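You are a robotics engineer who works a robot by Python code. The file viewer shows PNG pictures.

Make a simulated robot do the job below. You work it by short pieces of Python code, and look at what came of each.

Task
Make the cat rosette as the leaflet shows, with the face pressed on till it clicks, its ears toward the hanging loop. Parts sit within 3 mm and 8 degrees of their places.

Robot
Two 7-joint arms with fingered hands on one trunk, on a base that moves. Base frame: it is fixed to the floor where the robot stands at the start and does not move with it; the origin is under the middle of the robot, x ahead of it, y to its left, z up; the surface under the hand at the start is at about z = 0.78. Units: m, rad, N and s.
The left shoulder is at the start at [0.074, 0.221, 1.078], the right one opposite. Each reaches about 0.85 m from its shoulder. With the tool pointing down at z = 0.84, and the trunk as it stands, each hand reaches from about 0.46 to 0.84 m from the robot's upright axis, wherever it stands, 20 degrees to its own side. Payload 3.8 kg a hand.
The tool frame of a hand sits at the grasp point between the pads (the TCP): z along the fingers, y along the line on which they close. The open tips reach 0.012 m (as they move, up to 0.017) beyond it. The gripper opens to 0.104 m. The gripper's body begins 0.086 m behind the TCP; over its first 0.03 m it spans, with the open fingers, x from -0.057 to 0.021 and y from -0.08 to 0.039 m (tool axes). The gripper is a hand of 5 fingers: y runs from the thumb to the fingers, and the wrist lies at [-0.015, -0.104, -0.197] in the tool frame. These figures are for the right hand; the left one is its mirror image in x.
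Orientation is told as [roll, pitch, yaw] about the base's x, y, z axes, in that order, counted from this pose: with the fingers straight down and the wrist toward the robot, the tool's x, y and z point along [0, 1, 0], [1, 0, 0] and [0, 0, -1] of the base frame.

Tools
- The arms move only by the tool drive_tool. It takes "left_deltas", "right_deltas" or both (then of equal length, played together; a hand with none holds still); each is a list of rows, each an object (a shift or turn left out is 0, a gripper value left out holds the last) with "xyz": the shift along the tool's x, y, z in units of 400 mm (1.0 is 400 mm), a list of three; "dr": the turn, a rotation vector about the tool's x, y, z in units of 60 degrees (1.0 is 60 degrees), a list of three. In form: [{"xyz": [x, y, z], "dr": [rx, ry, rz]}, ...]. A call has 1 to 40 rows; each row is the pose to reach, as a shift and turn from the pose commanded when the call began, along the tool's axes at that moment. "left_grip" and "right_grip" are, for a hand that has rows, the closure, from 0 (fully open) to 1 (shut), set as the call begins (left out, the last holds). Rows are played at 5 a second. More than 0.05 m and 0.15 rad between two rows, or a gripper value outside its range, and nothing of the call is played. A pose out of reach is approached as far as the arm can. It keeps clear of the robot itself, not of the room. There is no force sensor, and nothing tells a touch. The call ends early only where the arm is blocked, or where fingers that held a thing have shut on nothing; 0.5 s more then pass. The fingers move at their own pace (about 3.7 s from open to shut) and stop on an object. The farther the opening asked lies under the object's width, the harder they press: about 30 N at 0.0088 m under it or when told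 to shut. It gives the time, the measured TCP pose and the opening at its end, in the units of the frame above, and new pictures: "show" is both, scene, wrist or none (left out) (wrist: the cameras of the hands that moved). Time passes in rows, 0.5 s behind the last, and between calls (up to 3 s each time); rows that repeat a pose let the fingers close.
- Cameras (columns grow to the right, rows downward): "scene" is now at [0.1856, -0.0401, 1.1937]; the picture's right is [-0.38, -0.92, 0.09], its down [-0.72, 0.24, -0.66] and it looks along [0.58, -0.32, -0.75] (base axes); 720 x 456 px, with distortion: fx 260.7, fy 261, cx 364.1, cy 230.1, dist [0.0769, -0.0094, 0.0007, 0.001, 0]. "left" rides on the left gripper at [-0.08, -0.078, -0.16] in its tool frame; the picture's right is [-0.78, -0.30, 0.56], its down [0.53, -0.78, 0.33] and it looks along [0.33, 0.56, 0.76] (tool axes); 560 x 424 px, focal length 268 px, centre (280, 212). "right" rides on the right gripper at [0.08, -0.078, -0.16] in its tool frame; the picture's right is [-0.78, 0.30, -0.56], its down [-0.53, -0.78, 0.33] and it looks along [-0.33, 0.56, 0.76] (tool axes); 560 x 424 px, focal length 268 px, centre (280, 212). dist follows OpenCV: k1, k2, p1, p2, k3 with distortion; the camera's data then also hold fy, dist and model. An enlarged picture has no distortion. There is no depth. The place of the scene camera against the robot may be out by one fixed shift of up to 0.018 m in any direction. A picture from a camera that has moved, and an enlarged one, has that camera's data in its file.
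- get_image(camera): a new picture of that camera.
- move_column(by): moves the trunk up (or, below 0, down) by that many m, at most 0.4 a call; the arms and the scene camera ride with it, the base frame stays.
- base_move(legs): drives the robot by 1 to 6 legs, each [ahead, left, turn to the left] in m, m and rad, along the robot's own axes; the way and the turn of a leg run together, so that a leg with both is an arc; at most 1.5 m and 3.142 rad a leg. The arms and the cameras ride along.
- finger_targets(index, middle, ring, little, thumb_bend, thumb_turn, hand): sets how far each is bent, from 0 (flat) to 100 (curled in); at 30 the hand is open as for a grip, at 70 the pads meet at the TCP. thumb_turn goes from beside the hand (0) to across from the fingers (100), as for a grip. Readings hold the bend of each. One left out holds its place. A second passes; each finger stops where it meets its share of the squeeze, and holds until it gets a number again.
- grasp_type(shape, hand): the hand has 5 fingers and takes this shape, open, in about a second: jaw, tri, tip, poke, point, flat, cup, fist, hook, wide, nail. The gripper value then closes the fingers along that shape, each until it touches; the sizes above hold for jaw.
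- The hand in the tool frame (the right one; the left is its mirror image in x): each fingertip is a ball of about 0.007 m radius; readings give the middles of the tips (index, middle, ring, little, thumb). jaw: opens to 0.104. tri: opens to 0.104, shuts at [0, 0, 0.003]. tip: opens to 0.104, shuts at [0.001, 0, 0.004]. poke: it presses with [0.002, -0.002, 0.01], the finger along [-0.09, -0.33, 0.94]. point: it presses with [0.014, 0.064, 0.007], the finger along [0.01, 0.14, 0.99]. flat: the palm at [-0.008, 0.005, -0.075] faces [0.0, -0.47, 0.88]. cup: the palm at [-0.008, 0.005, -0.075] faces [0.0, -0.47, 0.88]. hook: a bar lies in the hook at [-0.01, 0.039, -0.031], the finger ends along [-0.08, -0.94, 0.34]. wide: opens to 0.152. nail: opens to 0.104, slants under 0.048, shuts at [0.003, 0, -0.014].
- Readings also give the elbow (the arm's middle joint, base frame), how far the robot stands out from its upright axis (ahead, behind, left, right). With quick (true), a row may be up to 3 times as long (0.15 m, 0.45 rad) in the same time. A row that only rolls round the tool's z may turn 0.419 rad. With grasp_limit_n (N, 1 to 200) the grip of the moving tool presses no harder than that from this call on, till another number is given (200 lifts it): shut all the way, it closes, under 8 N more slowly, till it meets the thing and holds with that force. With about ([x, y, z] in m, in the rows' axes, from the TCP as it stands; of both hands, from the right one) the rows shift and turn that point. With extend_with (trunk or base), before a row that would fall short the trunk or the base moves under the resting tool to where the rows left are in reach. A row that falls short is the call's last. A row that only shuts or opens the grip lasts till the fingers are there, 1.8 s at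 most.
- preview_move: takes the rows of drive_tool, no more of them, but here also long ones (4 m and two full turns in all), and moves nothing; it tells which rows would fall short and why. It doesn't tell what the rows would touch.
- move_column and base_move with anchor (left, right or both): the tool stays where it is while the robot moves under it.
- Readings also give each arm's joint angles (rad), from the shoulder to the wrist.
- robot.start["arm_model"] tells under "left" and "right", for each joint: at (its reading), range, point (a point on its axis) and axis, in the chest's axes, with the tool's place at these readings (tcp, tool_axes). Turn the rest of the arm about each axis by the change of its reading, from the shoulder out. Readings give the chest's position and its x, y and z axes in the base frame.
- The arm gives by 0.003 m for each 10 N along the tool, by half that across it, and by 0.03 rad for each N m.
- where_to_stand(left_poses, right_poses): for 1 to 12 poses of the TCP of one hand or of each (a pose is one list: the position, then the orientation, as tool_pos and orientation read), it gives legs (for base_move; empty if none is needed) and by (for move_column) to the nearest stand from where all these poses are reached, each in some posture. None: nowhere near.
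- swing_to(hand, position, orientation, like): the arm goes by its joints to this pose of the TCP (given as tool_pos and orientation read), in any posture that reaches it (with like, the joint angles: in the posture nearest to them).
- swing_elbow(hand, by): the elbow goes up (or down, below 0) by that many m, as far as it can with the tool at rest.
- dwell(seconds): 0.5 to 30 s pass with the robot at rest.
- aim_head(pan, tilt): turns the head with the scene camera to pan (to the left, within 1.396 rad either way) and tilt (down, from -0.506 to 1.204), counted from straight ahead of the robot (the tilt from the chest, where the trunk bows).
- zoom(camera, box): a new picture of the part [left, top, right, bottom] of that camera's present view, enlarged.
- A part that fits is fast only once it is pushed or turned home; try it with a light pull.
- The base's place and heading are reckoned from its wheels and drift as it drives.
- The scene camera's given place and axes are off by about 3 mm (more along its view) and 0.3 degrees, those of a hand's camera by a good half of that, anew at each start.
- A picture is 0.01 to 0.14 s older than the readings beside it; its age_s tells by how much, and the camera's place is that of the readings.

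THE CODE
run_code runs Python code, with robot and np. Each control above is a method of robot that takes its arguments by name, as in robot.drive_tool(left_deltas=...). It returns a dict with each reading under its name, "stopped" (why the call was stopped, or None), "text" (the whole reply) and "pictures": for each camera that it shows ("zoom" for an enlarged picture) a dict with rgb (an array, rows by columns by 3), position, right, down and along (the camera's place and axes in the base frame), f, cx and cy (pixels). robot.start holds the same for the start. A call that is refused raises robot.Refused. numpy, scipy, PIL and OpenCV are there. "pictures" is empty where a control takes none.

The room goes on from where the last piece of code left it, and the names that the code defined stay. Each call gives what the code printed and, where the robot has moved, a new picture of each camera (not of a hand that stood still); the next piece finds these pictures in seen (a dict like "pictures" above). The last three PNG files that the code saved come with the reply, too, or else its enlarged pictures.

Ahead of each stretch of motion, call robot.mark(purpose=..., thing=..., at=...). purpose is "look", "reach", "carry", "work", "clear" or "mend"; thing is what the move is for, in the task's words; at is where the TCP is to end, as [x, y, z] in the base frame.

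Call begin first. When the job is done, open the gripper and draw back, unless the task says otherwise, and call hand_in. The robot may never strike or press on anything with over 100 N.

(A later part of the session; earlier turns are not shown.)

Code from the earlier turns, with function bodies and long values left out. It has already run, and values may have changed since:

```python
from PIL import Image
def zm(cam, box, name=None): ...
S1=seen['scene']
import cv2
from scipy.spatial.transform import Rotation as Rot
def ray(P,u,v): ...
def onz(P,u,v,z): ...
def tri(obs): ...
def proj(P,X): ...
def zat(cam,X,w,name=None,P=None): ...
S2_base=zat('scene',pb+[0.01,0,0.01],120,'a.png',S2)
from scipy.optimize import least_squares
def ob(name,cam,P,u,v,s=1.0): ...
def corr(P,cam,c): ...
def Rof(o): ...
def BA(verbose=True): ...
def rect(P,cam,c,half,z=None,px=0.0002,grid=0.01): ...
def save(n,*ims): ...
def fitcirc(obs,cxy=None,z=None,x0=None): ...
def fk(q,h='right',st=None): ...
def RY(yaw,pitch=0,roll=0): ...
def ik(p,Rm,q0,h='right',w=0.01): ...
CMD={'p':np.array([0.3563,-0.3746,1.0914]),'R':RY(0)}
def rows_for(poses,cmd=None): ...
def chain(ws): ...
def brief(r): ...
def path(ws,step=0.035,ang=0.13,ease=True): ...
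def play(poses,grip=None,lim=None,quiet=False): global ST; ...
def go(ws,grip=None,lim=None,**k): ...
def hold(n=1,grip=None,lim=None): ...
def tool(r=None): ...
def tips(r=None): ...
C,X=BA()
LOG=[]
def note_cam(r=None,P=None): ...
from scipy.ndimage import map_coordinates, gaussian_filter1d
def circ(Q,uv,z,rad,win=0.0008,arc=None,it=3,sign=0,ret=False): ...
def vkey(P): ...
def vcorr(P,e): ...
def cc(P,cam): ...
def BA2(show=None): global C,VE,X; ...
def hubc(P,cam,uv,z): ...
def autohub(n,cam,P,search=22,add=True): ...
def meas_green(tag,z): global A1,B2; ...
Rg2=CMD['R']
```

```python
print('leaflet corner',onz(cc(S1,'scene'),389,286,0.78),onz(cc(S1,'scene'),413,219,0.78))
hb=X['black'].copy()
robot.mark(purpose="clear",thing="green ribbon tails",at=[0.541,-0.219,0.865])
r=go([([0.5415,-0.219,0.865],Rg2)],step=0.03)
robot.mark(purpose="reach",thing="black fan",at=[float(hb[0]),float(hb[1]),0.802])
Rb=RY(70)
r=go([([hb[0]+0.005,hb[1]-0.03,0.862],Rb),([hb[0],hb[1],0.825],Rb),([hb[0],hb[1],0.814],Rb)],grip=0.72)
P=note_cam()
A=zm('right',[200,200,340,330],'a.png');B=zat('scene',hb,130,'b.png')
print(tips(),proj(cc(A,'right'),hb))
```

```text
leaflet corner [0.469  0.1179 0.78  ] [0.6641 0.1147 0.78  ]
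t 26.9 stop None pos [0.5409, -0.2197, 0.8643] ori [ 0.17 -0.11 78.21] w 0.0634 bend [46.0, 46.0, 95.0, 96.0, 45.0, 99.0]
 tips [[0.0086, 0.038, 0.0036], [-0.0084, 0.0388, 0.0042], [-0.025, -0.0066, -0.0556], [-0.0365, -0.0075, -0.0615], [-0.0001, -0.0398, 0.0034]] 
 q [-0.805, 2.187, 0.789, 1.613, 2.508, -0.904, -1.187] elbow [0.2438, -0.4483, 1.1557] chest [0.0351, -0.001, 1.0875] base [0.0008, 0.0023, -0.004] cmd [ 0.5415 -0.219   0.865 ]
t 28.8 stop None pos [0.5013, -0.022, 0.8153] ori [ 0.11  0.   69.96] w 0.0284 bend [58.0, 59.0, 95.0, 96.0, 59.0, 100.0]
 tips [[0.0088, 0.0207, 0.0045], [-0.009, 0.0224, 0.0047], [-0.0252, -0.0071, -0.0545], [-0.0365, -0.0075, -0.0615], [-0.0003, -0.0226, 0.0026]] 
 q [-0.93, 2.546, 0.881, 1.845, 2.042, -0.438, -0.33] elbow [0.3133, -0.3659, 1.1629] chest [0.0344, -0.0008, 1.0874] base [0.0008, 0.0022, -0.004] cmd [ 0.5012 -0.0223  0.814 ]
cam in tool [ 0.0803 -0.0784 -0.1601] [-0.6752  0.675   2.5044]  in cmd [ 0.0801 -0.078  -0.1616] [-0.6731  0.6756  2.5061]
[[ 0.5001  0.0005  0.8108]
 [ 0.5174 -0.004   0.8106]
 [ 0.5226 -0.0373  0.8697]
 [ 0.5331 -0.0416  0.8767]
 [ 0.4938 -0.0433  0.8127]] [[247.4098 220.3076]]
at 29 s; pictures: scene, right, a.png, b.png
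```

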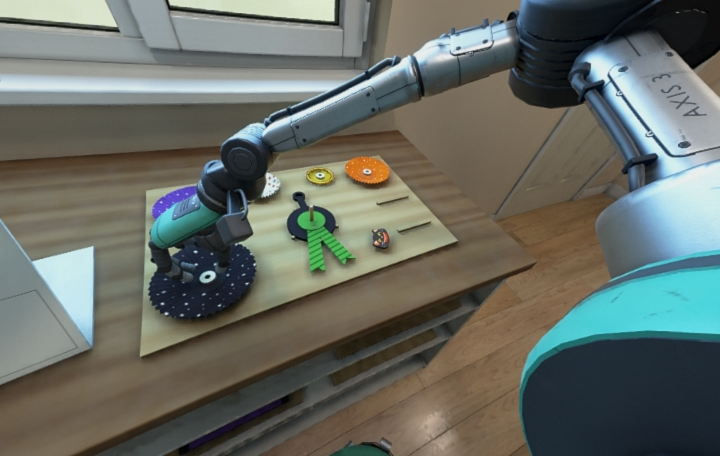

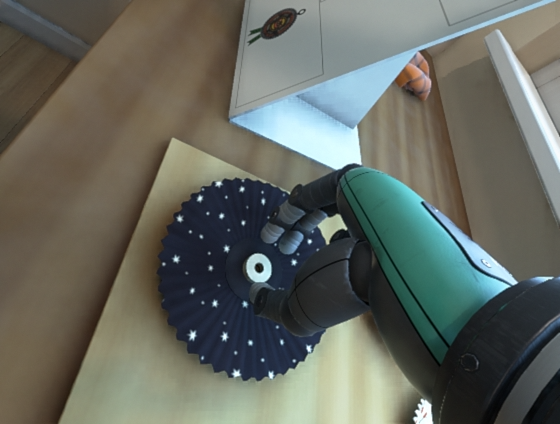

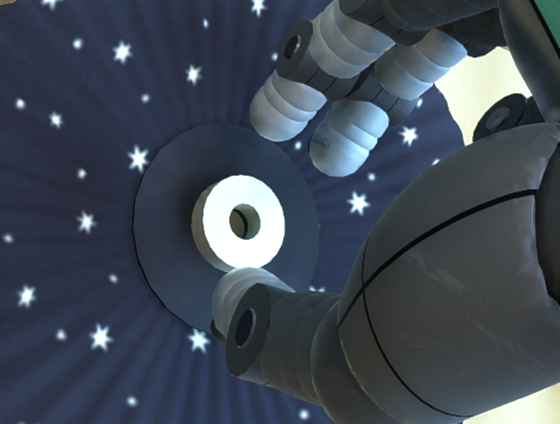

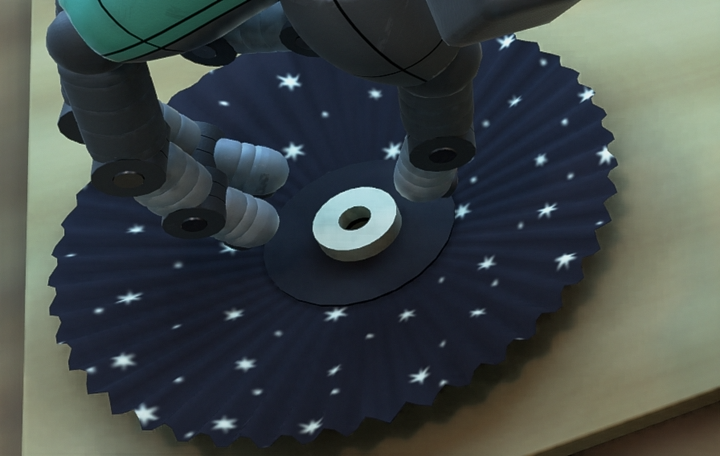

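```python
autohub('black','right',A)
def scene_reg(P):
    # the head stands still: one registered pose serves for every scene picture
    Q=dict(P);Q.update({k:SREF[k] for k in('position','right','down','along')});return Q
SREF=cc(S2_base,'scene')
def peg_now(name=None,guess=None):
    Z=zm('scene',[270,175,390,258],name);Q=scene_reg(Z);g=X['pegtop'] if guess is None else guess
    uv=proj(Q,g)[0];im=cv2.GaussianBlur(Z['rgb'].min(2).astype(np.float32),(0,0),3)
    u0,v0=int(uv[0])-12,int(uv[1])-12;w=im[v0:v0+25,u0:u0+25];j=np.unravel_index(w.argmax(),w.shape)
    a=circ(Q,(u0+j[1],v0+j[0]),X['pegtop'][2],0.0028,sign=-1,win=0.0006)
    p=onz(Q,*a[0],X['pegtop'][2]);print('peg',p,a);return p
def check_scene():
    S=robot.get_image(camera='scene')['pictures']['scene'];Z=zat('scene',X['purple'],120,None,S);Q=scene_reg(Z);uv=proj(Q,X['purple'])[0]
    a=circ(Q,uv,X['purple'][2],0.0042,sign=1,win=0.0012);print('purple check',a[0]-uv,a[1:])
PEG=peg_now('c.png')
r=go([([hb[0]-0.0003,hb[1]-0.0003,0.802],Rb)],step=0.004)
r=hold(1,grip=1.0,lim=8)
A=zm('right',[200,200,340,330],'a.png');B=zat('scene',hb,130,'b.png')
```

```text
black right off [-2.7928  0.7625] (np.float64(4.21), 0.034, 72) 376
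peg [ 0.5403 -0.2227  0.8403] (array([253.8385, 169.0048]), np.float64(2.78), 0.091, 71)
t 29.9 stop None pos [0.5011, -0.0221, 0.8013] ori [ 0.11  0.   69.96] w 0.0284 bend [59.0, 59.0, 95.0, 96.0, 58.0, 100.0]
 tips [[0.0088, 0.0207, 0.0045], [-0.009, 0.0224, 0.0047], [-0.0252, -0.0071, -0.0545], [-0.0365, -0.0075, -0.0615], [-0.0003, -0.0226, 0.0026]] 
 q [-0.953, 2.555, 0.867, 1.836, 2.026, -0.412, -0.328] elbow [0.3178, -0.3646, 1.1575] chest [0.0346, -0.0004, 1.0873] base [0.0008, 0.0023, -0.004] cmd [ 0.5009 -0.0226  0.802 ]
t 31.4 stop None pos [0.5014, -0.0216, 0.8048] ori [ 0.   -0.11 69.96] w 0.0108 bend [71.0, 68.0, 98.0, 99.0, 65.0, 100.0]
 tips [[0.007, 0.0073, 0.0029], [-0.0085, 0.0112, 0.0032], [-0.0252, -0.0079, -0.0599], [-0.0363, -0.0071, -0.0659], [0.0003, -0.0113, 0.0015]] 
 q [-0.949, 2.555, 0.869, 1.838, 2.026, -0.414, -0.328] elbow [0.3149, -0.3616, 1.1566] chest [0.0341, -0.0004, 1.0874] base [0.0008, 0.0023, -0.004] cmd [ 0.5009 -0.0226  0.802 ]
at 31 s; pictures: scene, right, c.png, a.png, b.png
```

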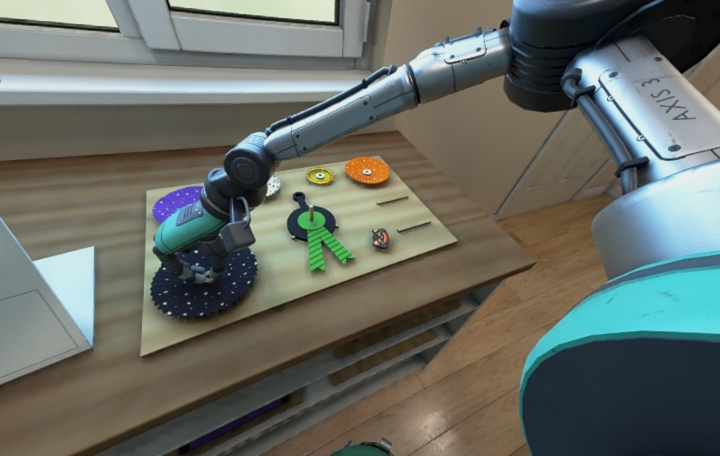

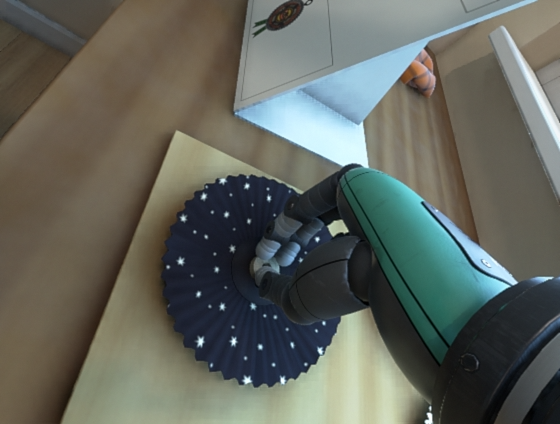

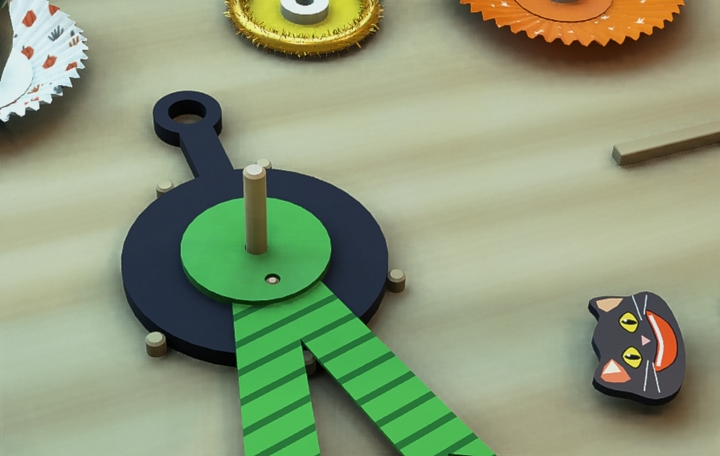

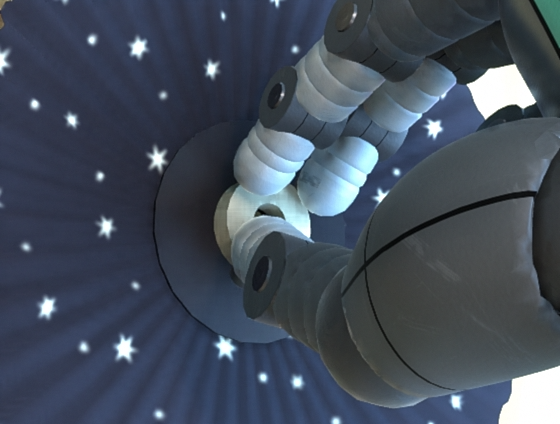

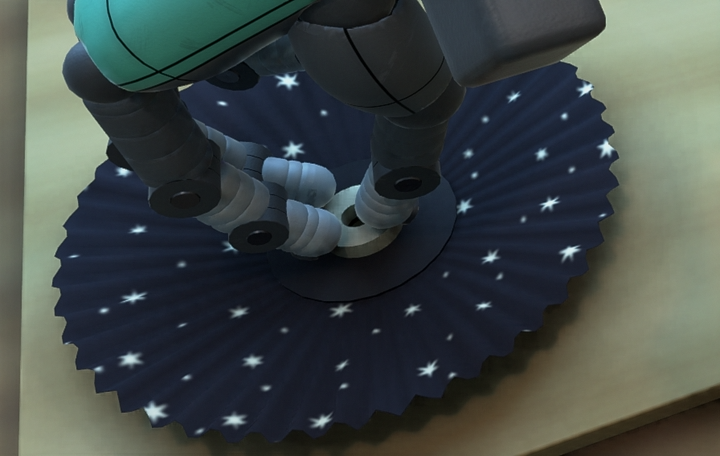

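```python
robot.mark(purpose="mend",thing="black fan",at=[float(hb[0]),float(hb[1]),0.80])
r=play([(CMD['p']+[0.0005,0,0.004],Rb)],grip=0.72)
P=note_cam()
A=zm('right',[200,200,340,330],'a.png');B=zat('scene',hb,130,'b.png')
def findhub(Q,p,search=20):
    uv=proj(Q,p)[0]
    th=np.linspace(0,2*np.pi,24,endpoint=False);ring=lambda r:proj(Q,p+r*np.stack([np.cos(th),np.sin(th),0*th],1))
    g=Q['rgb'].min(2).astype(float);best=None;ri,rw,rw2=ring(0.003),ring(0.0055),ring(0.007)
    for du in range(-search,search+1):
        for dv in range(-search,search+1):
            sm=lambda p:map_coordinates(g,[p[:,1]+dv,p[:,0]+du],order=1).mean()
            s=sm(rw)+sm(rw2)-2*sm(ri)
            if best is None or s>best[0]: best=(s,du,dv)
    a=circ(Q,uv+best[1:],p[2],0.0042,sign=1,win=0.001);a=circ(Q,a[0],p[2],a[1]/1000,sign=1,win=0.0006)
    return a
for Q in (cc(A,'right'),cc(B,'scene')):
    a=findhub(Q,hb);h=onz(Q,*a[0],hb[2]);p,Rm=tool();print(a,h,Rm.T@(h-p))
```

```text
t 32.1 stop None pos [0.5022, -0.0233, 0.8057] ori [ 0.11  0.   69.96] w 0.0239 bend [60.0, 60.0, 97.0, 98.0, 59.0, 100.0]
 tips [[0.009, 0.02, 0.003], [-0.0087, 0.0203, 0.0044], [-0.0253, -0.007, -0.059], [-0.0355, -0.0079, -0.0641], [0.0, -0.0212, 0.0026]] 
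 q [-0.949, 2.55, 0.873, 1.838, 2.03, -0.421, -0.333] elbow [0.3178, -0.3644, 1.1617] chest [0.0347, -0.0004, 1.0873] base [0.0008, 0.0023, -0.004] cmd [ 0.5014 -0.0226  0.806 ]
cam in tool [ 0.0809 -0.0791 -0.1602] [-0.6762  0.6706  2.5048]  in cmd [ 0.0797 -0.0794 -0.1601] [-0.6742  0.6712  2.5065]
(array([267.3546, 220.1185]), np.float64(4.23), 0.03, 72) [ 0.5012 -0.0265  0.7969] [-0.0001 -0.0033  0.0088]
(array([358.6902, 212.4067]), np.float64(4.25), 0.028, 72) [ 0.5017 -0.0247  0.7969] [-0.     -0.0014  0.0088]
at 32 s; pictures: scene, right, a.png, b.png
```

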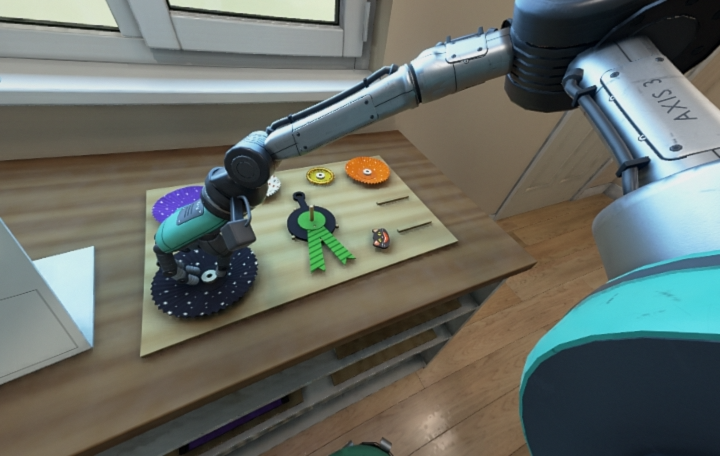

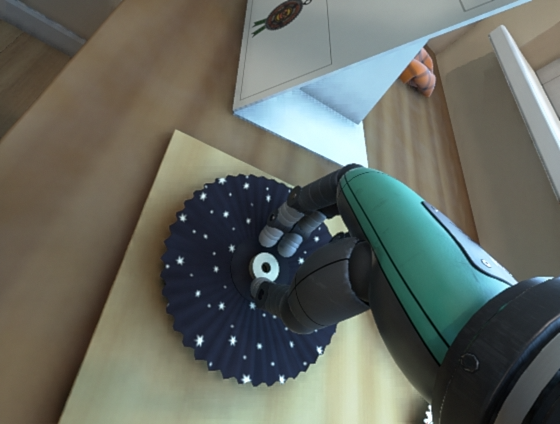

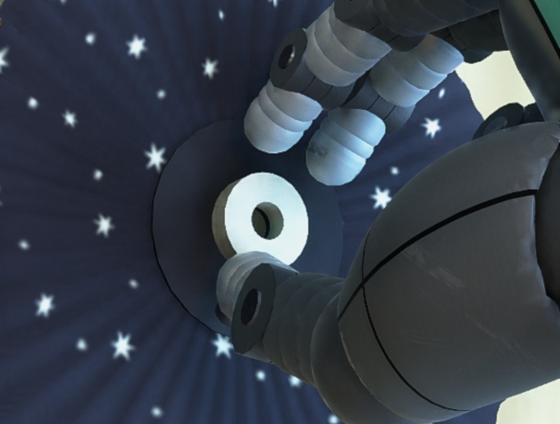

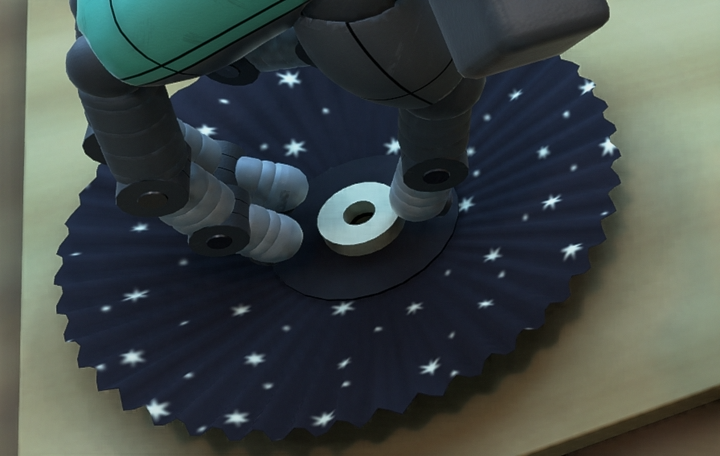

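```python
r=play([([0.5007,-0.0245,0.803],Rb),([0.5007,-0.0245,0.8005],Rb),([0.5007,-0.0245,0.799],Rb)])
P=note_cam()
A=zm('right',[220,220,314,305],'a.png');B=zat('scene',hb,120,'b.png')
print(proj(cc(A,'right'),tips()[[0,1,4]]),proj(cc(B,'scene'),tips()[[0,1,4]]))
```

```text
t 33.0 stop None pos [0.5016, -0.0239, 0.8016] ori [ 0.11  0.   69.96] w 0.0301 bend [59.0, 59.0, 95.0, 96.0, 58.0, 100.0]
 tips [[0.009, 0.0206, 0.0041], [-0.0088, 0.0225, 0.0044], [-0.0253, -0.0067, -0.0547], [-0.0368, -0.0081, -0.0618], [-0.0005, -0.0224, 0.0033]] 
 q [-0.96, 2.548, 0.871, 1.833, 2.028, -0.415, -0.34] elbow [0.3138, -0.3665, 1.1591] chest [0.034, -0.0004, 1.0874] base [0.0008, 0.0023, -0.004] cmd [ 0.5007 -0.0245  0.799 ]
cam in tool [ 0.0781 -0.0789 -0.16  ] [-0.677   0.673   2.5054]  in cmd [ 0.0772 -0.078  -0.1628] [-0.6749  0.6735  2.5071]
[[279.8161  56.9207]
 [372.0282 105.4091]
 [236.5306 349.0775]] [[266.1796 249.2912]
 [270.6447 195.9716]
 [445.3865 197.8828]]
at 33 s; pictures: scene, right, a.png, b.png
```

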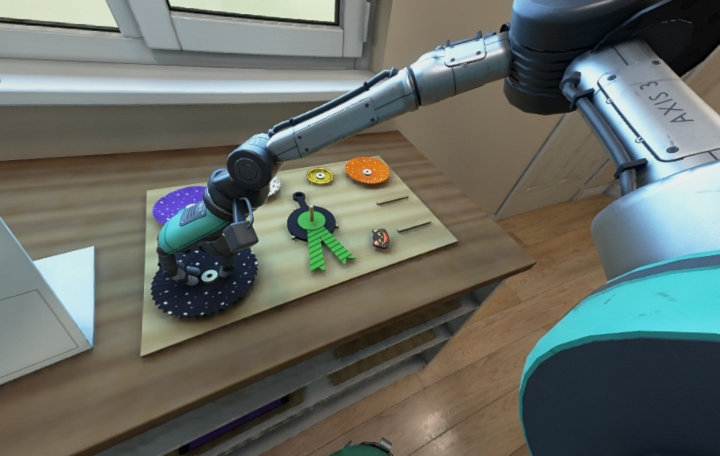

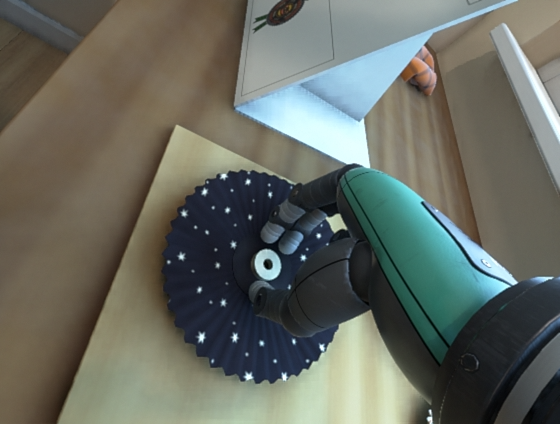

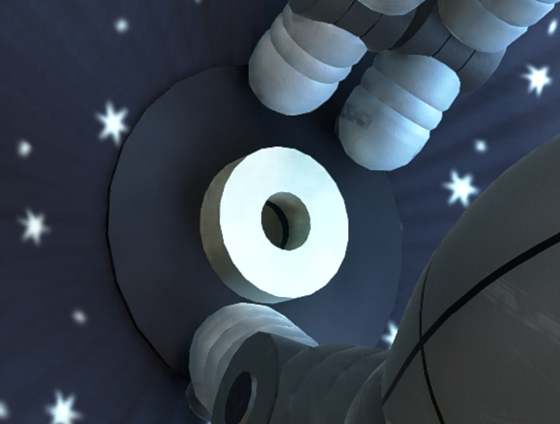

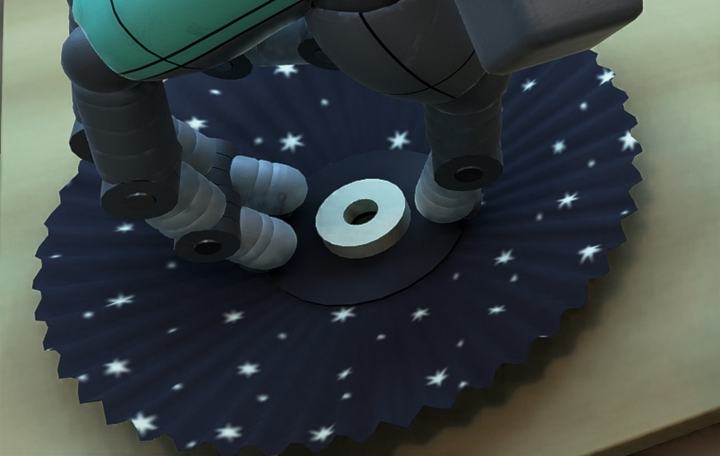

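```python
def RT(yaw,lean): return RY(yaw)@Rot.from_euler('x',-lean,degrees=True).as_matrix()
Rb=RT(70,2.5);print(Rb@[0,-0.02,0])
r=play([([0.5011,-0.0245,0.8003],Rb)],quiet=True)
r=play([([0.5011,-0.0245,0.8003],Rb)],grip=0.88,lim=4)
A=zm('right',[220,220,314,305],'a.png');B=zat('scene',hb,120,'b.png')
```

```text
[-0.0068 -0.0188 -0.0009]
t 34.8 stop None pos [0.5026, -0.0242, 0.8016] ori [-0.23 -2.58 70.07] w 0.0172 bend [65.0, 65.0, 98.0, 99.0, 63.0, 100.0]
 tips [[0.0083, 0.0128, 0.0042], [-0.0084, 0.0136, 0.0036], [-0.0234, -0.0066, -0.0597], [-0.0359, -0.0074, -0.0648], [0.0007, -0.0142, 0.0022]] 
 q [-0.976, 2.515, 0.878, 1.85, 2.021, -0.38, -0.363] elbow [0.3117, -0.3737, 1.1527] chest [0.0334, -0.0003, 1.0876] base [0.0008, 0.0023, -0.004] cmd [ 0.5011 -0.0245  0.8003]
at 35 s; pictures: scene, right, a.png, b.png
```

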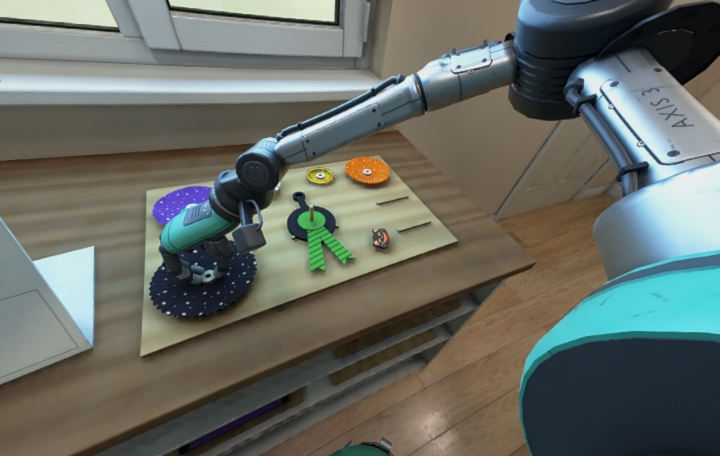

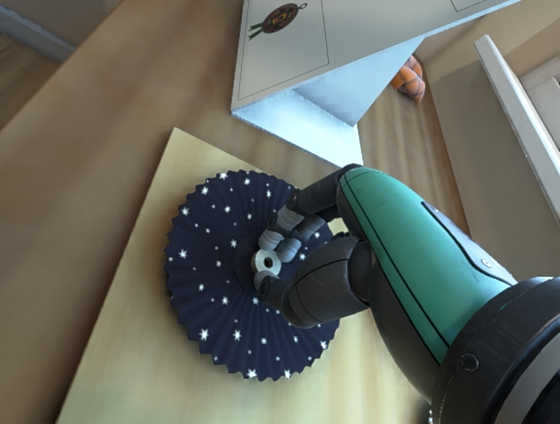

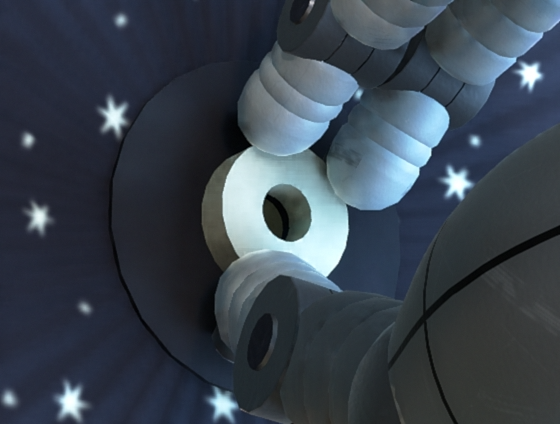

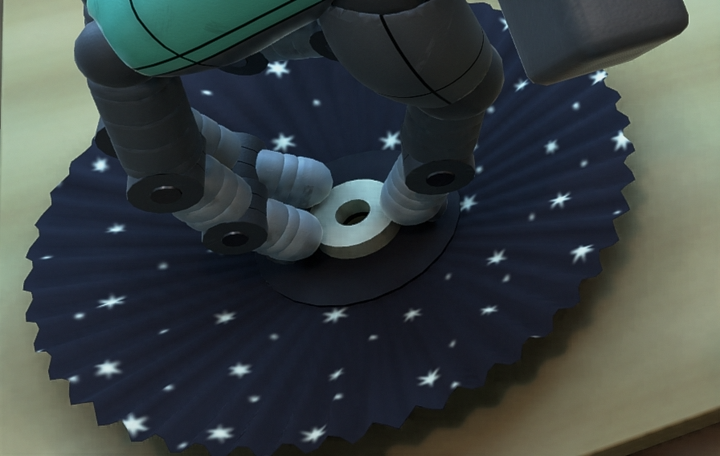

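```python
A_ref=zm('right',[150,160,350,390]);A0=A
robot.mark(purpose="carry",thing="black fan",at=[float(PEG[0]),float(PEG[1]),0.814])
p=CMD['p'].copy()
r=play([(p+[0,0,d],Rb) for d in(0.003,0.009,0.017,0.025)])
A=zm('right',[220,220,314,305],'a.png');B=zat('scene',hb+[0,0,0.02],140,'b.png')
```

```text
STOPPED time_s: 36.1
left_tool_pos: [0.5782, 0.0745, 1.0464]
left_orientation: [0.001, 0.002, -0.001]
left_width: 0.1037
left_shape: jaw
left_bend: [30.0, 30.0, 30.0, 30.0, 30.0, 97.0]
left_fingertips: [[-0.0059, 0.0581, 0.0034], [0.0108, 0.0591, 0.0044], [0.0277, 0.0599, 0.0003], [0.0434, 0.0577, -0.0198], [0.0007, -0.0587, 0.0023]]
left_joint angles: [2.423, 0.588, -1.859, 1.707, 1.517, -1.279, 1.127]
left_elbow: [0.2857, 0.3607, 1.2241]
right_tool_pos: [0.5036, -0.0241, 0.8257]
right_orientation: [-0.005, -0.045, 1.22]
right_width: 0.0134
right_shape: tri
right_bend: [65.0, 66.0, 95.0, 97.0, 65.0, 100.0]
right_fingertips: [[0.0089, 0.0134, 0.0039], [-0.0091, 0.0137, 0.0041], [-0.0243, -0.0067, -0.0559], [-0.0364, -0.0073, -0.0628], [0.0002, -0.0131, 0.0016]]
right_joint angles: [-0.937, 2.498, 0.909, 1.861, 2.046, -0.431, -0.361]
right_elbow: [0.3062, -0.3776, 1.1606]
right joints allow a turn about the tool's z of: [0.0, -0.524]
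trunk travel left (down, up): [-0.164, 0.292]
robot x, y, heading: [0.0008, 0.0023, -0.004]
stands out: [0.654, 0.316, 0.432, 0.455]
chest position: [0.0337, -0.0002, 1.0876]
chest axes: [[0.9752, 0.0, -0.2215], [0.0, 1.0, -0.0001], [0.2215, 0.0001, 0.9752]]
head pan, tilt: [-0.6, 0.62]
stopped in row 4 (right hand): the held thing left the tool; the commanded pose is now the measured one
t 36.1 stop stopped in row 4 (right hand): the held thing left the tool; the commanded pose is now the measured one pos [0.5036, -0.0241, 0.8257] ori [-0.29 -2.58 69.9 ] w 0.0134 bend [65.0, 66.0, 95.0, 97.0, 65.0, 100.0]
 tips [[0.0089, 0.0134, 0.0039], [-0.0091, 0.0137, 0.0041], [-0.0243, -0.0067, -0.0559], [-0.0364, -0.0073, -0.0628], [0.0002, -0.0131, 0.0016]] 
 q [-0.937, 2.498, 0.909, 1.861, 2.046, -0.431, -0.361] elbow [0.3062, -0.3776, 1.1606] chest [0.0337, -0.0002, 1.0876] base [0.0008, 0.0023, -0.004] cmd [ 0.5011 -0.0245  0.8253]
at 36 s; pictures: scene, right, a.png, b.png
```

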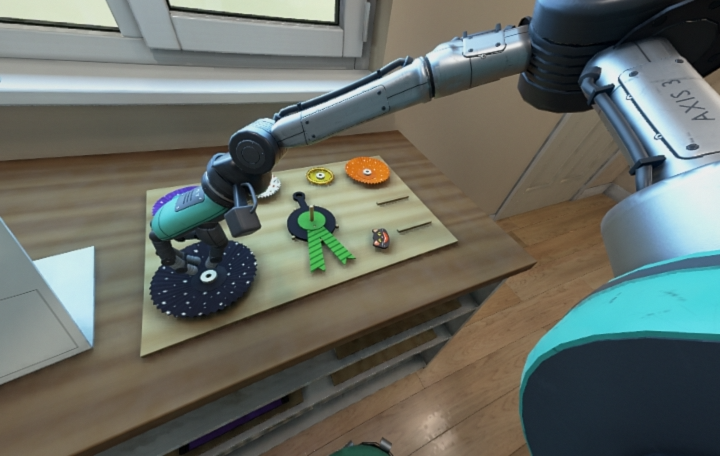

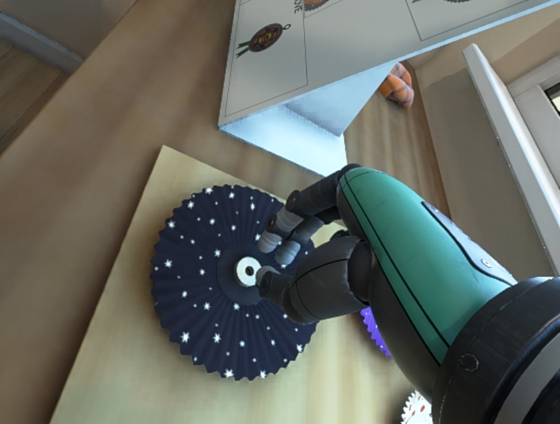

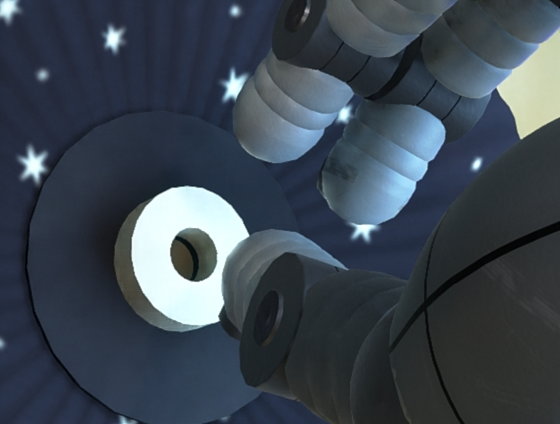

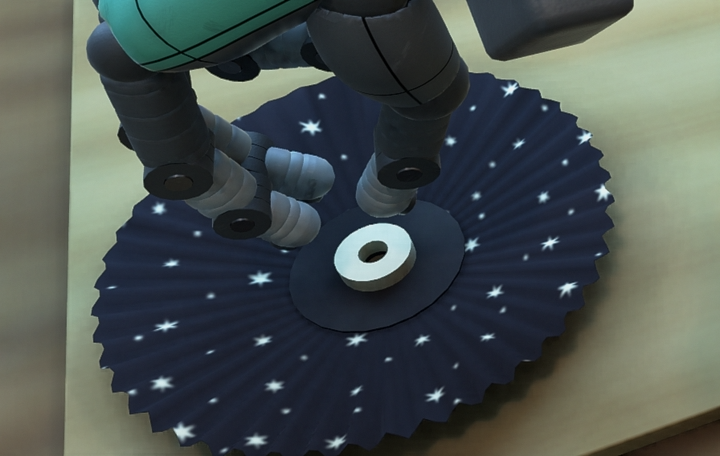

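```python
CMD['p'],CMD['R']=tool()
Bs=zat('scene',hb,120,None)
Qa=cc(A0,'right');Qb=cc(Bs,'scene')
for n,ua,ub in(('hub',(287,212),(352,212)),('index',(281,112),(298,236)),('middle',(371,166),(308,182)),('thumb',(265,310),(412,196))):
    p,e=tri([(Qa,*ua),(Qb,*ub)]);print(n,p,np.round(e,4),'mm/px',np.dot(p-Qa['position'],Qa['along'])/Qa['f']*1000,np.dot(p-Qb['position'],Qb['along'])/Qb['f']*1000)
L=robot.get_image(camera='left')['pictures']['left'];Image.fromarray(L['rgb']).save('a.png')
zat('left',hb+[0,0,0.015],94,'b.png',L);
```

```text
hub [ 0.5042 -0.0227  0.7943] [0.0003 0.0003] mm/px 0.1491587826727076 0.2761177546922772
index [ 0.4998 -0.0094  0.7987] [0.0001 0.0001] mm/px 0.14941269230931828 0.2688145677996623
middle [ 0.5154 -0.0154  0.8   ] [0. 0.] mm/px 0.15274630712872422 0.27510756454669427
thumb [ 0.4986 -0.0381  0.7981] [0.0007 0.0007] mm/px 0.1398145228495552 0.2769453330869897
at 36 s; pictures: a.png, b.png
```

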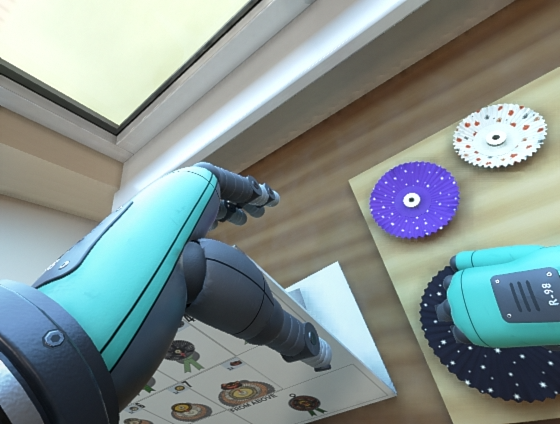

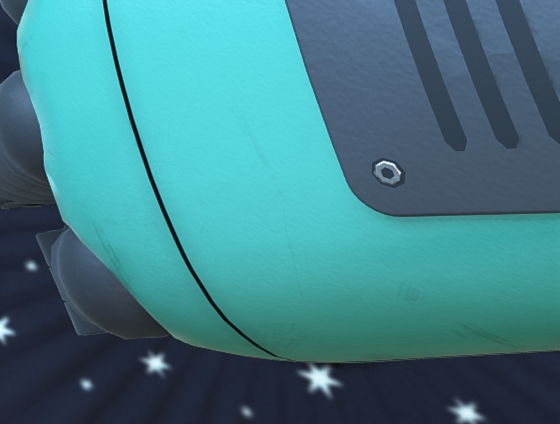

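```python
l=LOG[-1];Ao=dict(A0);Ao.update(position=l[4],right=l[5][:,0],down=l[5][:,1],along=l[5][:,2]);Qa=cc(Ao,'right')
for n,ua,ub in(('hub',(286,221),(360.5,211)),('index',(292,72),(273,243)),('middle',(381,127),(284,191)),('thumb',(240,362),(444,194))):
    p,e=tri([(Qa,*ua),(Qb,*ub)]);print(n,p,np.round(e,4),l[3].T@(p-l[2]))
Qa=cc(A,'right');Qb2=cc(B,'scene');pt,Rt=tool()
for n,ua,ub in(('hub',(193,254),(372.5,251)),('index',(276,120),(299,226)),('middle',(363,182),(313,179)),('thumb',(272,285),(381,192))):
    p,e=tri([(Qa,*ua),(Qb2,*ub)]);print(n,p,np.round(e,4),Rt.T@(p-pt))
zm('scene',[150,225,240,290],'a.png')
zm('scene',[190,265,270,325],'b.png');
```

```text
hub [ 0.5062 -0.0244  0.7911] [0.0002 0.0002] [-0.0045  0.0011  0.0105]
index [ 0.5032 -0.003   0.7958] [0.0003 0.0003] [0.0057 0.0202 0.0058]
middle [ 0.5201 -0.0086  0.7951] [0.0006 0.0006] [-0.0121  0.0207  0.0065]
thumb [ 0.4962 -0.0458  0.7971] [0.0009 0.0009] [-0.0025 -0.0224  0.0045]
hub [ 0.502  -0.0236  0.7972] [0.0002 0.0002] [ 0.0018 -0.0013  0.0285]
index [ 0.5004 -0.0095  0.8232] [0.0003 0.0003] [0.0081 0.0125 0.003 ]
middle [ 0.5155 -0.0167  0.8242] [0.0002 0.0002] [-0.0086  0.011   0.002 ]
thumb [ 0.5004 -0.0333  0.8241] [0.0007 0.0007] [-0.0001 -0.0098  0.0011]
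at 36 s; pictures: a.png, b.png
```

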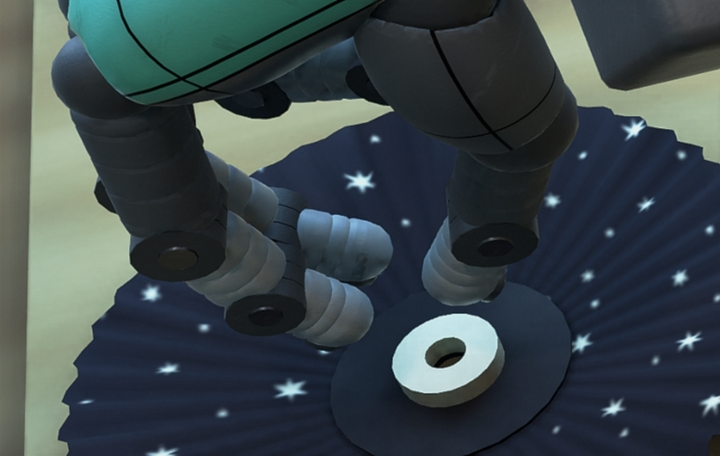

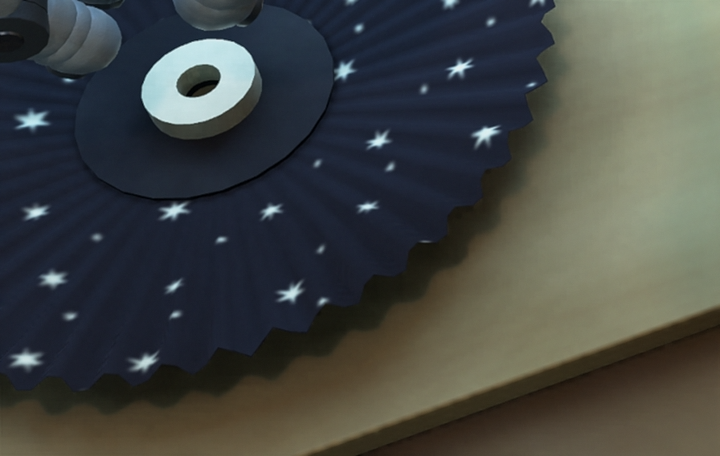

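```python
robot.mark(purpose="mend",thing="black fan",at=[0.502,-0.0236,0.79])
ST=robot.grasp_type(shape="wide",hand="right");brief(ST)
print(tips())
P=note_cam()
A=zm('right',[150,130,390,400],'a.png');B=zat('scene',hb+[0,0,0.03],170,'b.png')
```

```text
t 37.0 stop None pos [0.5035, -0.024, 0.8253] ori [-0.17 -2.58 70.02] w 0.1461 bend [15.0, 18.0, 17.0, 10.0, 0.0, 100.0]
 tips [[0.0057, 0.0813, -0.0132], [-0.0106, 0.0804, -0.0116], [-0.028, 0.0778, -0.0145], [-0.0448, 0.0724, -0.0314], [0.0008, -0.0799, -0.0109]] 
 q [-0.939, 2.498, 0.909, 1.861, 2.047, -0.431, -0.361] elbow [0.3071, -0.3768, 1.1604] chest [0.0337, -0.0003, 1.0876] base [0.0008, 0.0023, -0.004] cmd [ 0.5036 -0.0241  0.8257]
[[ 0.5257  0.0537  0.8421]
 [ 0.5407  0.0474  0.8405]
 [ 0.5561  0.0389  0.8434]
 [ 0.5697  0.0274  0.8601]
 [ 0.4753 -0.0992  0.8326]]
cam in tool [ 0.0796 -0.0767 -0.1612] [-0.6735  0.6714  2.5072]  in cmd [ 0.0792 -0.0768 -0.1609] [-0.67    0.6726  2.5064]
at 37 s; pictures: scene, right, a.png, b.png
```

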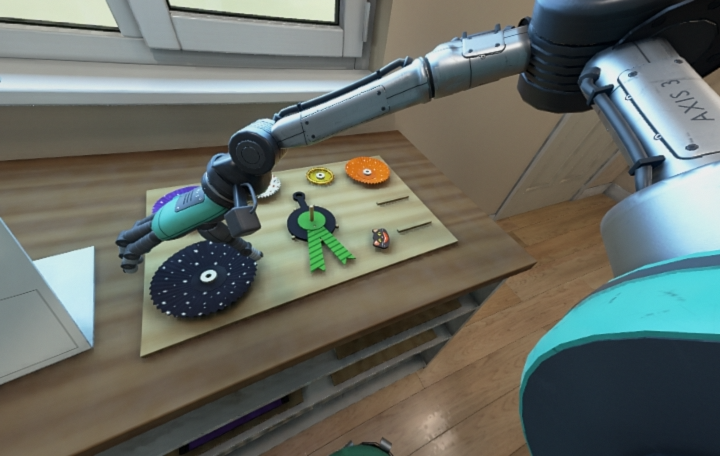

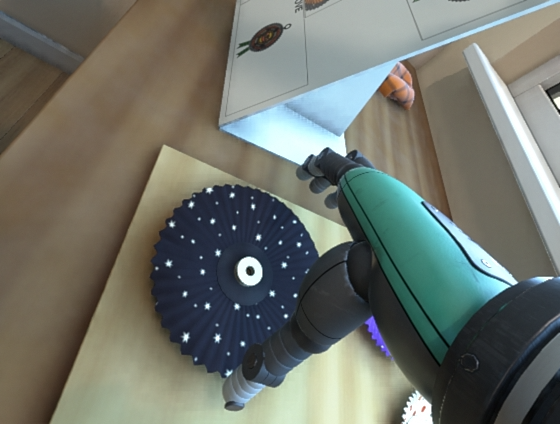

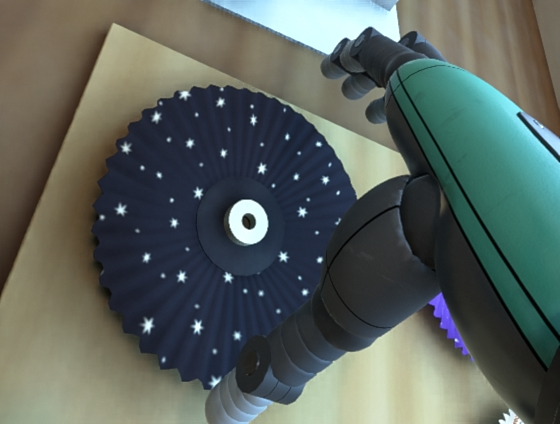

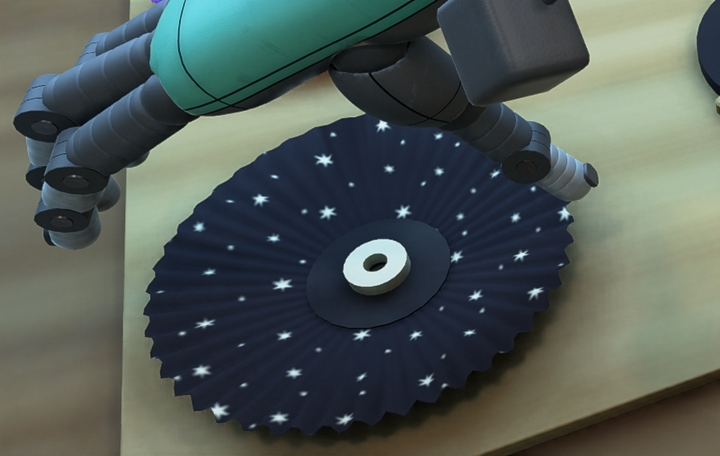

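```python
hb=np.array([0.502,-0.0236,0.797])
Rb=RT(66,3.0);yd=RY(66)[:,1]
pb=hb+0.031*yd;pb[2]=0.8025
print(robot.preview_move(right_deltas=rows_for([(pb+[0,0,0.02],Rb),(pb,Rb)]))['text'])
robot.mark(purpose="reach",thing="black fan",at=pb.tolist())
ST=robot.grasp_type(shape="tri",hand="right")
r=go([(pb+[0,0,0.018],Rb),(pb+[0,0,0.008],Rb)],grip=0.10,step=0.015)
P=note_cam();print(tips())
A=zm('right',[170,170,350,390],'a.png');B=zat('scene',hb+[0,0.02,0.01],140,'b.png')
Q=cc(A,'right');a=findhub(Q,hb);h=onz(Q,*a[0],hb[2]);p,Rm=tool();print(a,h,Rm.T@(h-p))
```

```text
every row is in reach
right fingertips at the last pose, as now bent (base frame): [[0.542, 0.081, 0.821], [0.557, 0.073, 0.819], [0.572, 0.064, 0.821], [0.585, 0.051, 0.839], [0.482, -0.069, 0.81]]
t 39.2 stop None pos [0.5141, 0.0052, 0.8098] ori [-0.06 -2.92 66.06] w 0.0921 bend [34.0, 34.0, 95.0, 96.0, 34.0, 98.0]
 tips [[0.0093, 0.054, 0.0046], [-0.0094, 0.0547, 0.004], [-0.0254, -0.0071, -0.0547], [-0.036, -0.0094, -0.0623], [-0.0002, -0.0548, 0.0025]] 
 q [-1.047, 2.56, 0.99, 1.808, 1.799, -0.424, -0.086] elbow [0.3231, -0.3595, 1.1421] chest [0.0336, -0.0002, 1.0875] base [0.0008, 0.0023, -0.004] cmd [0.5146 0.0047 0.8105]
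cam in tool [ 0.0785 -0.0782 -0.1609] [-0.6714  0.6737  2.5075]  in cmd [ 0.0792 -0.0779 -0.1602] [-0.6715  0.6718  2.5062]
[[ 0.5276  0.0585  0.8079]
 [ 0.5449  0.0515  0.8086]
 [ 0.5333 -0.0141  0.8641]
 [ 0.5418 -0.0209  0.8716]
 [ 0.4921 -0.0448  0.8045]]
(array([262.09  , 261.8989]), np.float64(4.2), 0.058, 72) [ 0.5036 -0.0236  0.797 ] [-0.0021 -0.0312  0.0112]
at 39 s; pictures: scene, right, a.png, b.png
```

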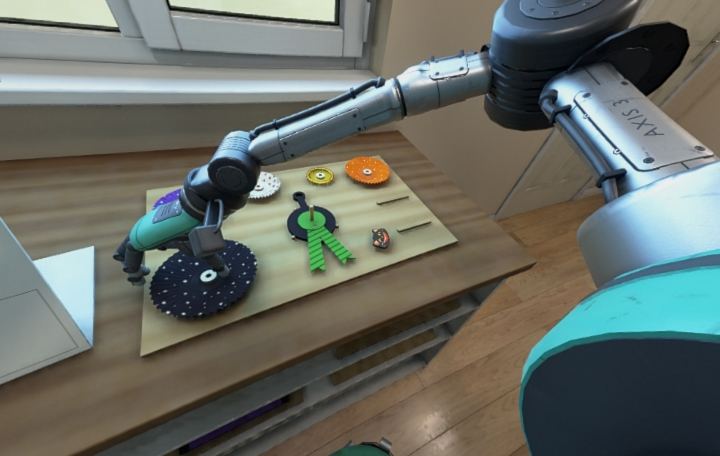

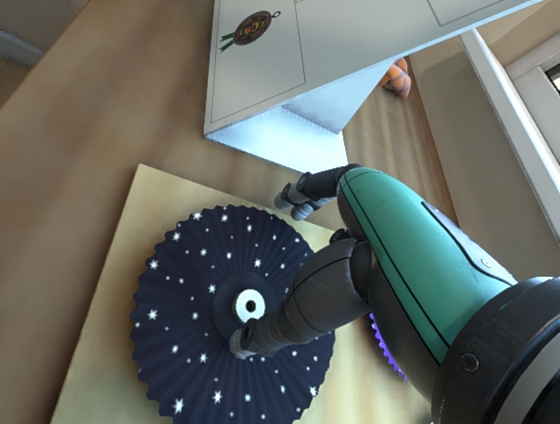

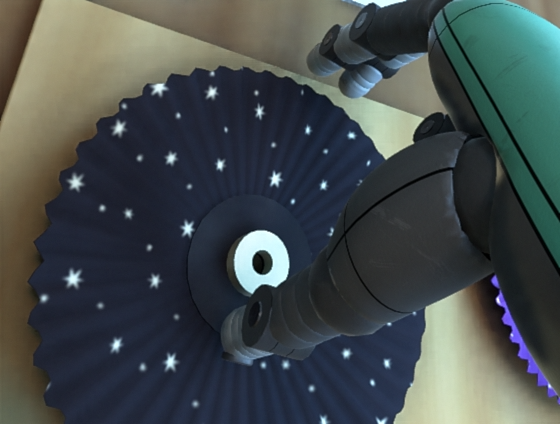

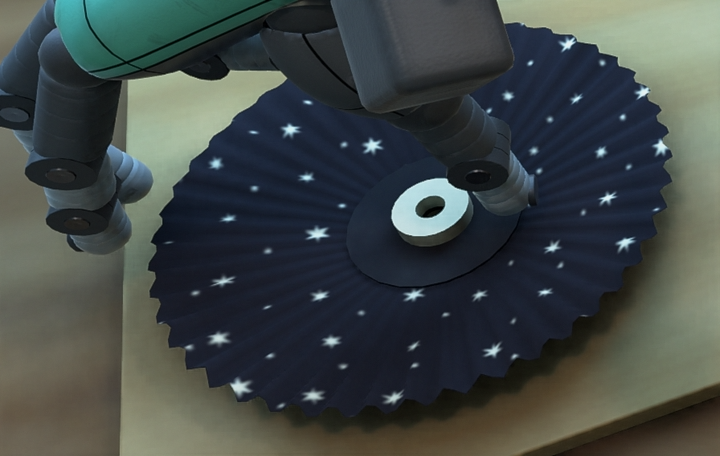

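```python
RCT=Rot.from_matrix(np.array([l[3].T@l[5] for l in LOG])).mean().as_matrix();print(RCT.T, np.mean([l[3].T@(l[4]-l[2]) for l in LOG],0))
def intool(P):
    Q=dict(P);Q.update(position=np.array([0.08,-0.0777,-0.1602]),right=RCT[:,0],down=RCT[:,1],along=RCT[:,2]);return corr(Q,'right',C)
print('hub in tool',onz(intool(A),*a[0],0.0115))
b=findhub(cc(B,'scene'),hb);print(onz(cc(B,'scene'),*b[0],hb[2]))
pb2=pb+RY(66)@[-0.0003,0.0005,0]
r=play([(pb2+[0,0,0.006],Rb),(pb2+[0,0,0.003],Rb),(pb2+[0,0,0.001],Rb),(pb2,Rb)],grip=0.16)
print(tips())
A=zm('right',[170,170,350,390],'a.png');B=zat('scene',hb+[0,0.02,0.01],120,'b.png')
```

```text
[[-0.7758  0.2955 -0.5575]
 [-0.535  -0.7765  0.333 ]
 [-0.3345  0.5566  0.7605]] [ 0.0796 -0.0776 -0.1602]
hub in tool [-0.0009 -0.0307  0.0115]
[ 0.5023 -0.0234  0.797 ]
t 40.1 stop None pos [0.5158, 0.0048, 0.803] ori [-0.06 -2.92 66.06] w 0.0874 bend [36.0, 36.0, 95.0, 96.0, 36.0, 98.0]
 tips [[0.0093, 0.0511, 0.0041], [-0.0088, 0.0506, 0.0042], [-0.0254, -0.0071, -0.0547], [-0.036, -0.0089, -0.0616], [-0.0009, -0.0514, 0.0032]] 
 q [-1.059, 2.567, 0.986, 1.796, 1.794, -0.415, -0.089] elbow [0.328, -0.3607, 1.1394] chest [0.0336, -0.0004, 1.0876] base [0.0008, 0.0023, -0.004] cmd [0.5151 0.0051 0.8025]
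[[ 0.5281  0.0554  0.8015]
 [ 0.5444  0.0476  0.8014]
 [ 0.535  -0.0145  0.8573]
 [ 0.5438 -0.0208  0.8641]
 [ 0.4959 -0.0423  0.7972]]
at 40 s; pictures: scene, right, a.png, b.png
```

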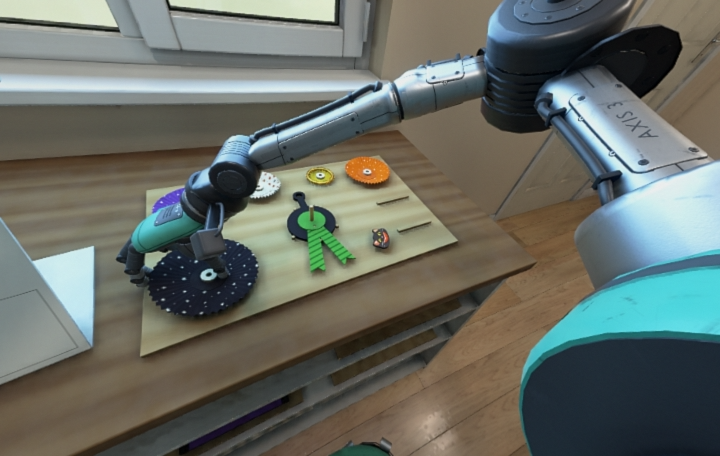

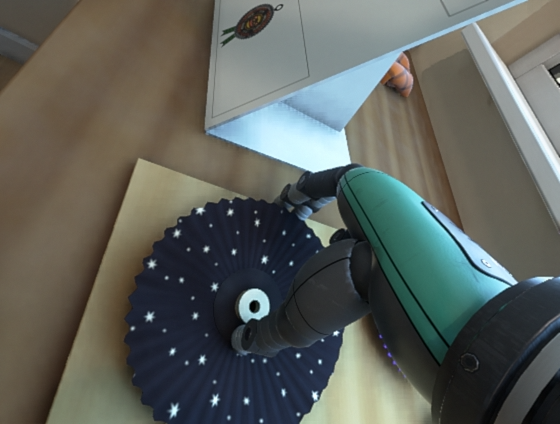

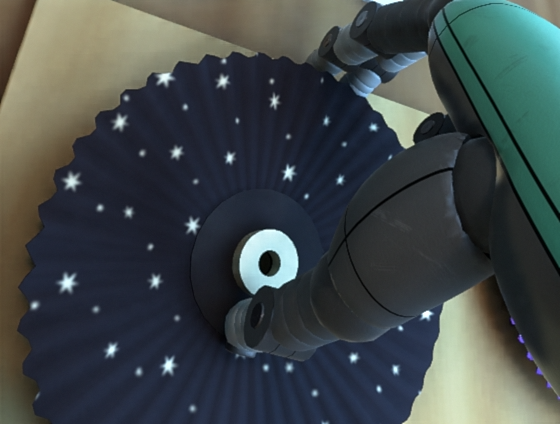

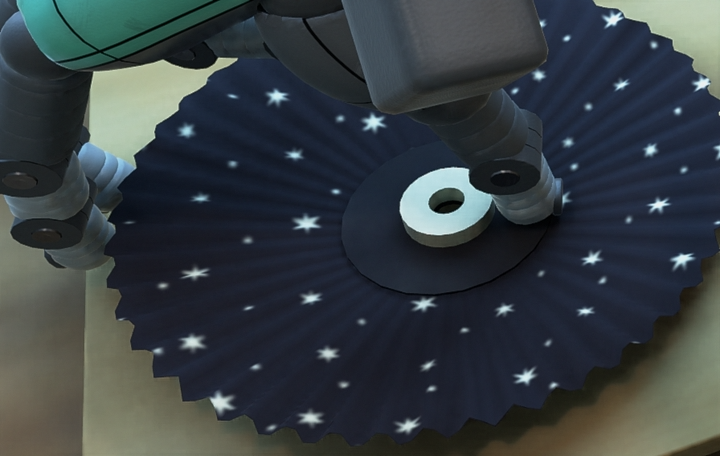

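```python
def fit3(obs,c0,n0=(0,0),fixz=None):
    """obs: (Q, pts, radius, height above hub top); returns hub top centre and tilt"""
    def f(x):
        n=np.array([x[3],x[4],1.]);n/=np.linalg.norm(n);res=[]
        for Q,pts,rad,hh,w in obs:
            c=x[:3]+hh*n
            for u,v in pts:
                o,d=ray(Q,u,v);p=o+d*np.dot(c-o,n)/np.dot(d,n)
                if rad==0: res+=list(w*(p-c))
                else: res.append(w*(np.linalg.norm(p-c)-rad))
        if fixz is not None: res.append(20*(x[2]-fixz))
        return np.array(res)*1000
    s=least_squares(f,[*c0,*n0],x_scale=[.001]*3+[.01]*2,loss='soft_l1',f_scale=0.5)
    return s.x[:3],np.degrees(np.arctan(s.x[3:])),float(np.std(s.fun))
rimA=[(35,414),(24,380),(18,346),(17,326),(20,295),(19,266),(27,237),(33,208),(46,184),(57,160),(74,139),(92,119),(112,101),(134,86),(157,72),(181,62),(204,56),(227,52),(249,52),(270,54),(290,58),(308,64),(340,78),(365,98),(385,123)]
print(fit3([(cc(A,'right'),rimA,0.0733,0.006,1),(cc(A,'right'),[(269,263)],0,0,3)],hb))
rimB=[(106,253),(108,286),(117,318),(131,349),(153,378),(180,402),(215,422),(254,436),(297,444),(342,447),(389,445),(437,435),(484,421),(110,221),(120,191),(134,160),(155,127),(567,381),(603,355),(636,329),(666,300),(690,270)]
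print(fit3([(cc(B,'scene'),rimB,0.0733,0.006,1),(cc(B,'scene'),[(446,200)],0,0,3)],hb))
```

```text
(array([ 0.5008, -0.0251,  0.8013]), array([-4.9143, -4.6277]), 0.42787097507377125)
(array([ 0.5008, -0.0244,  0.8036]), array([-3.0727, -1.2864]), 1.282830706235985)
at 40 s; pictures: none, as the robot has not moved
```

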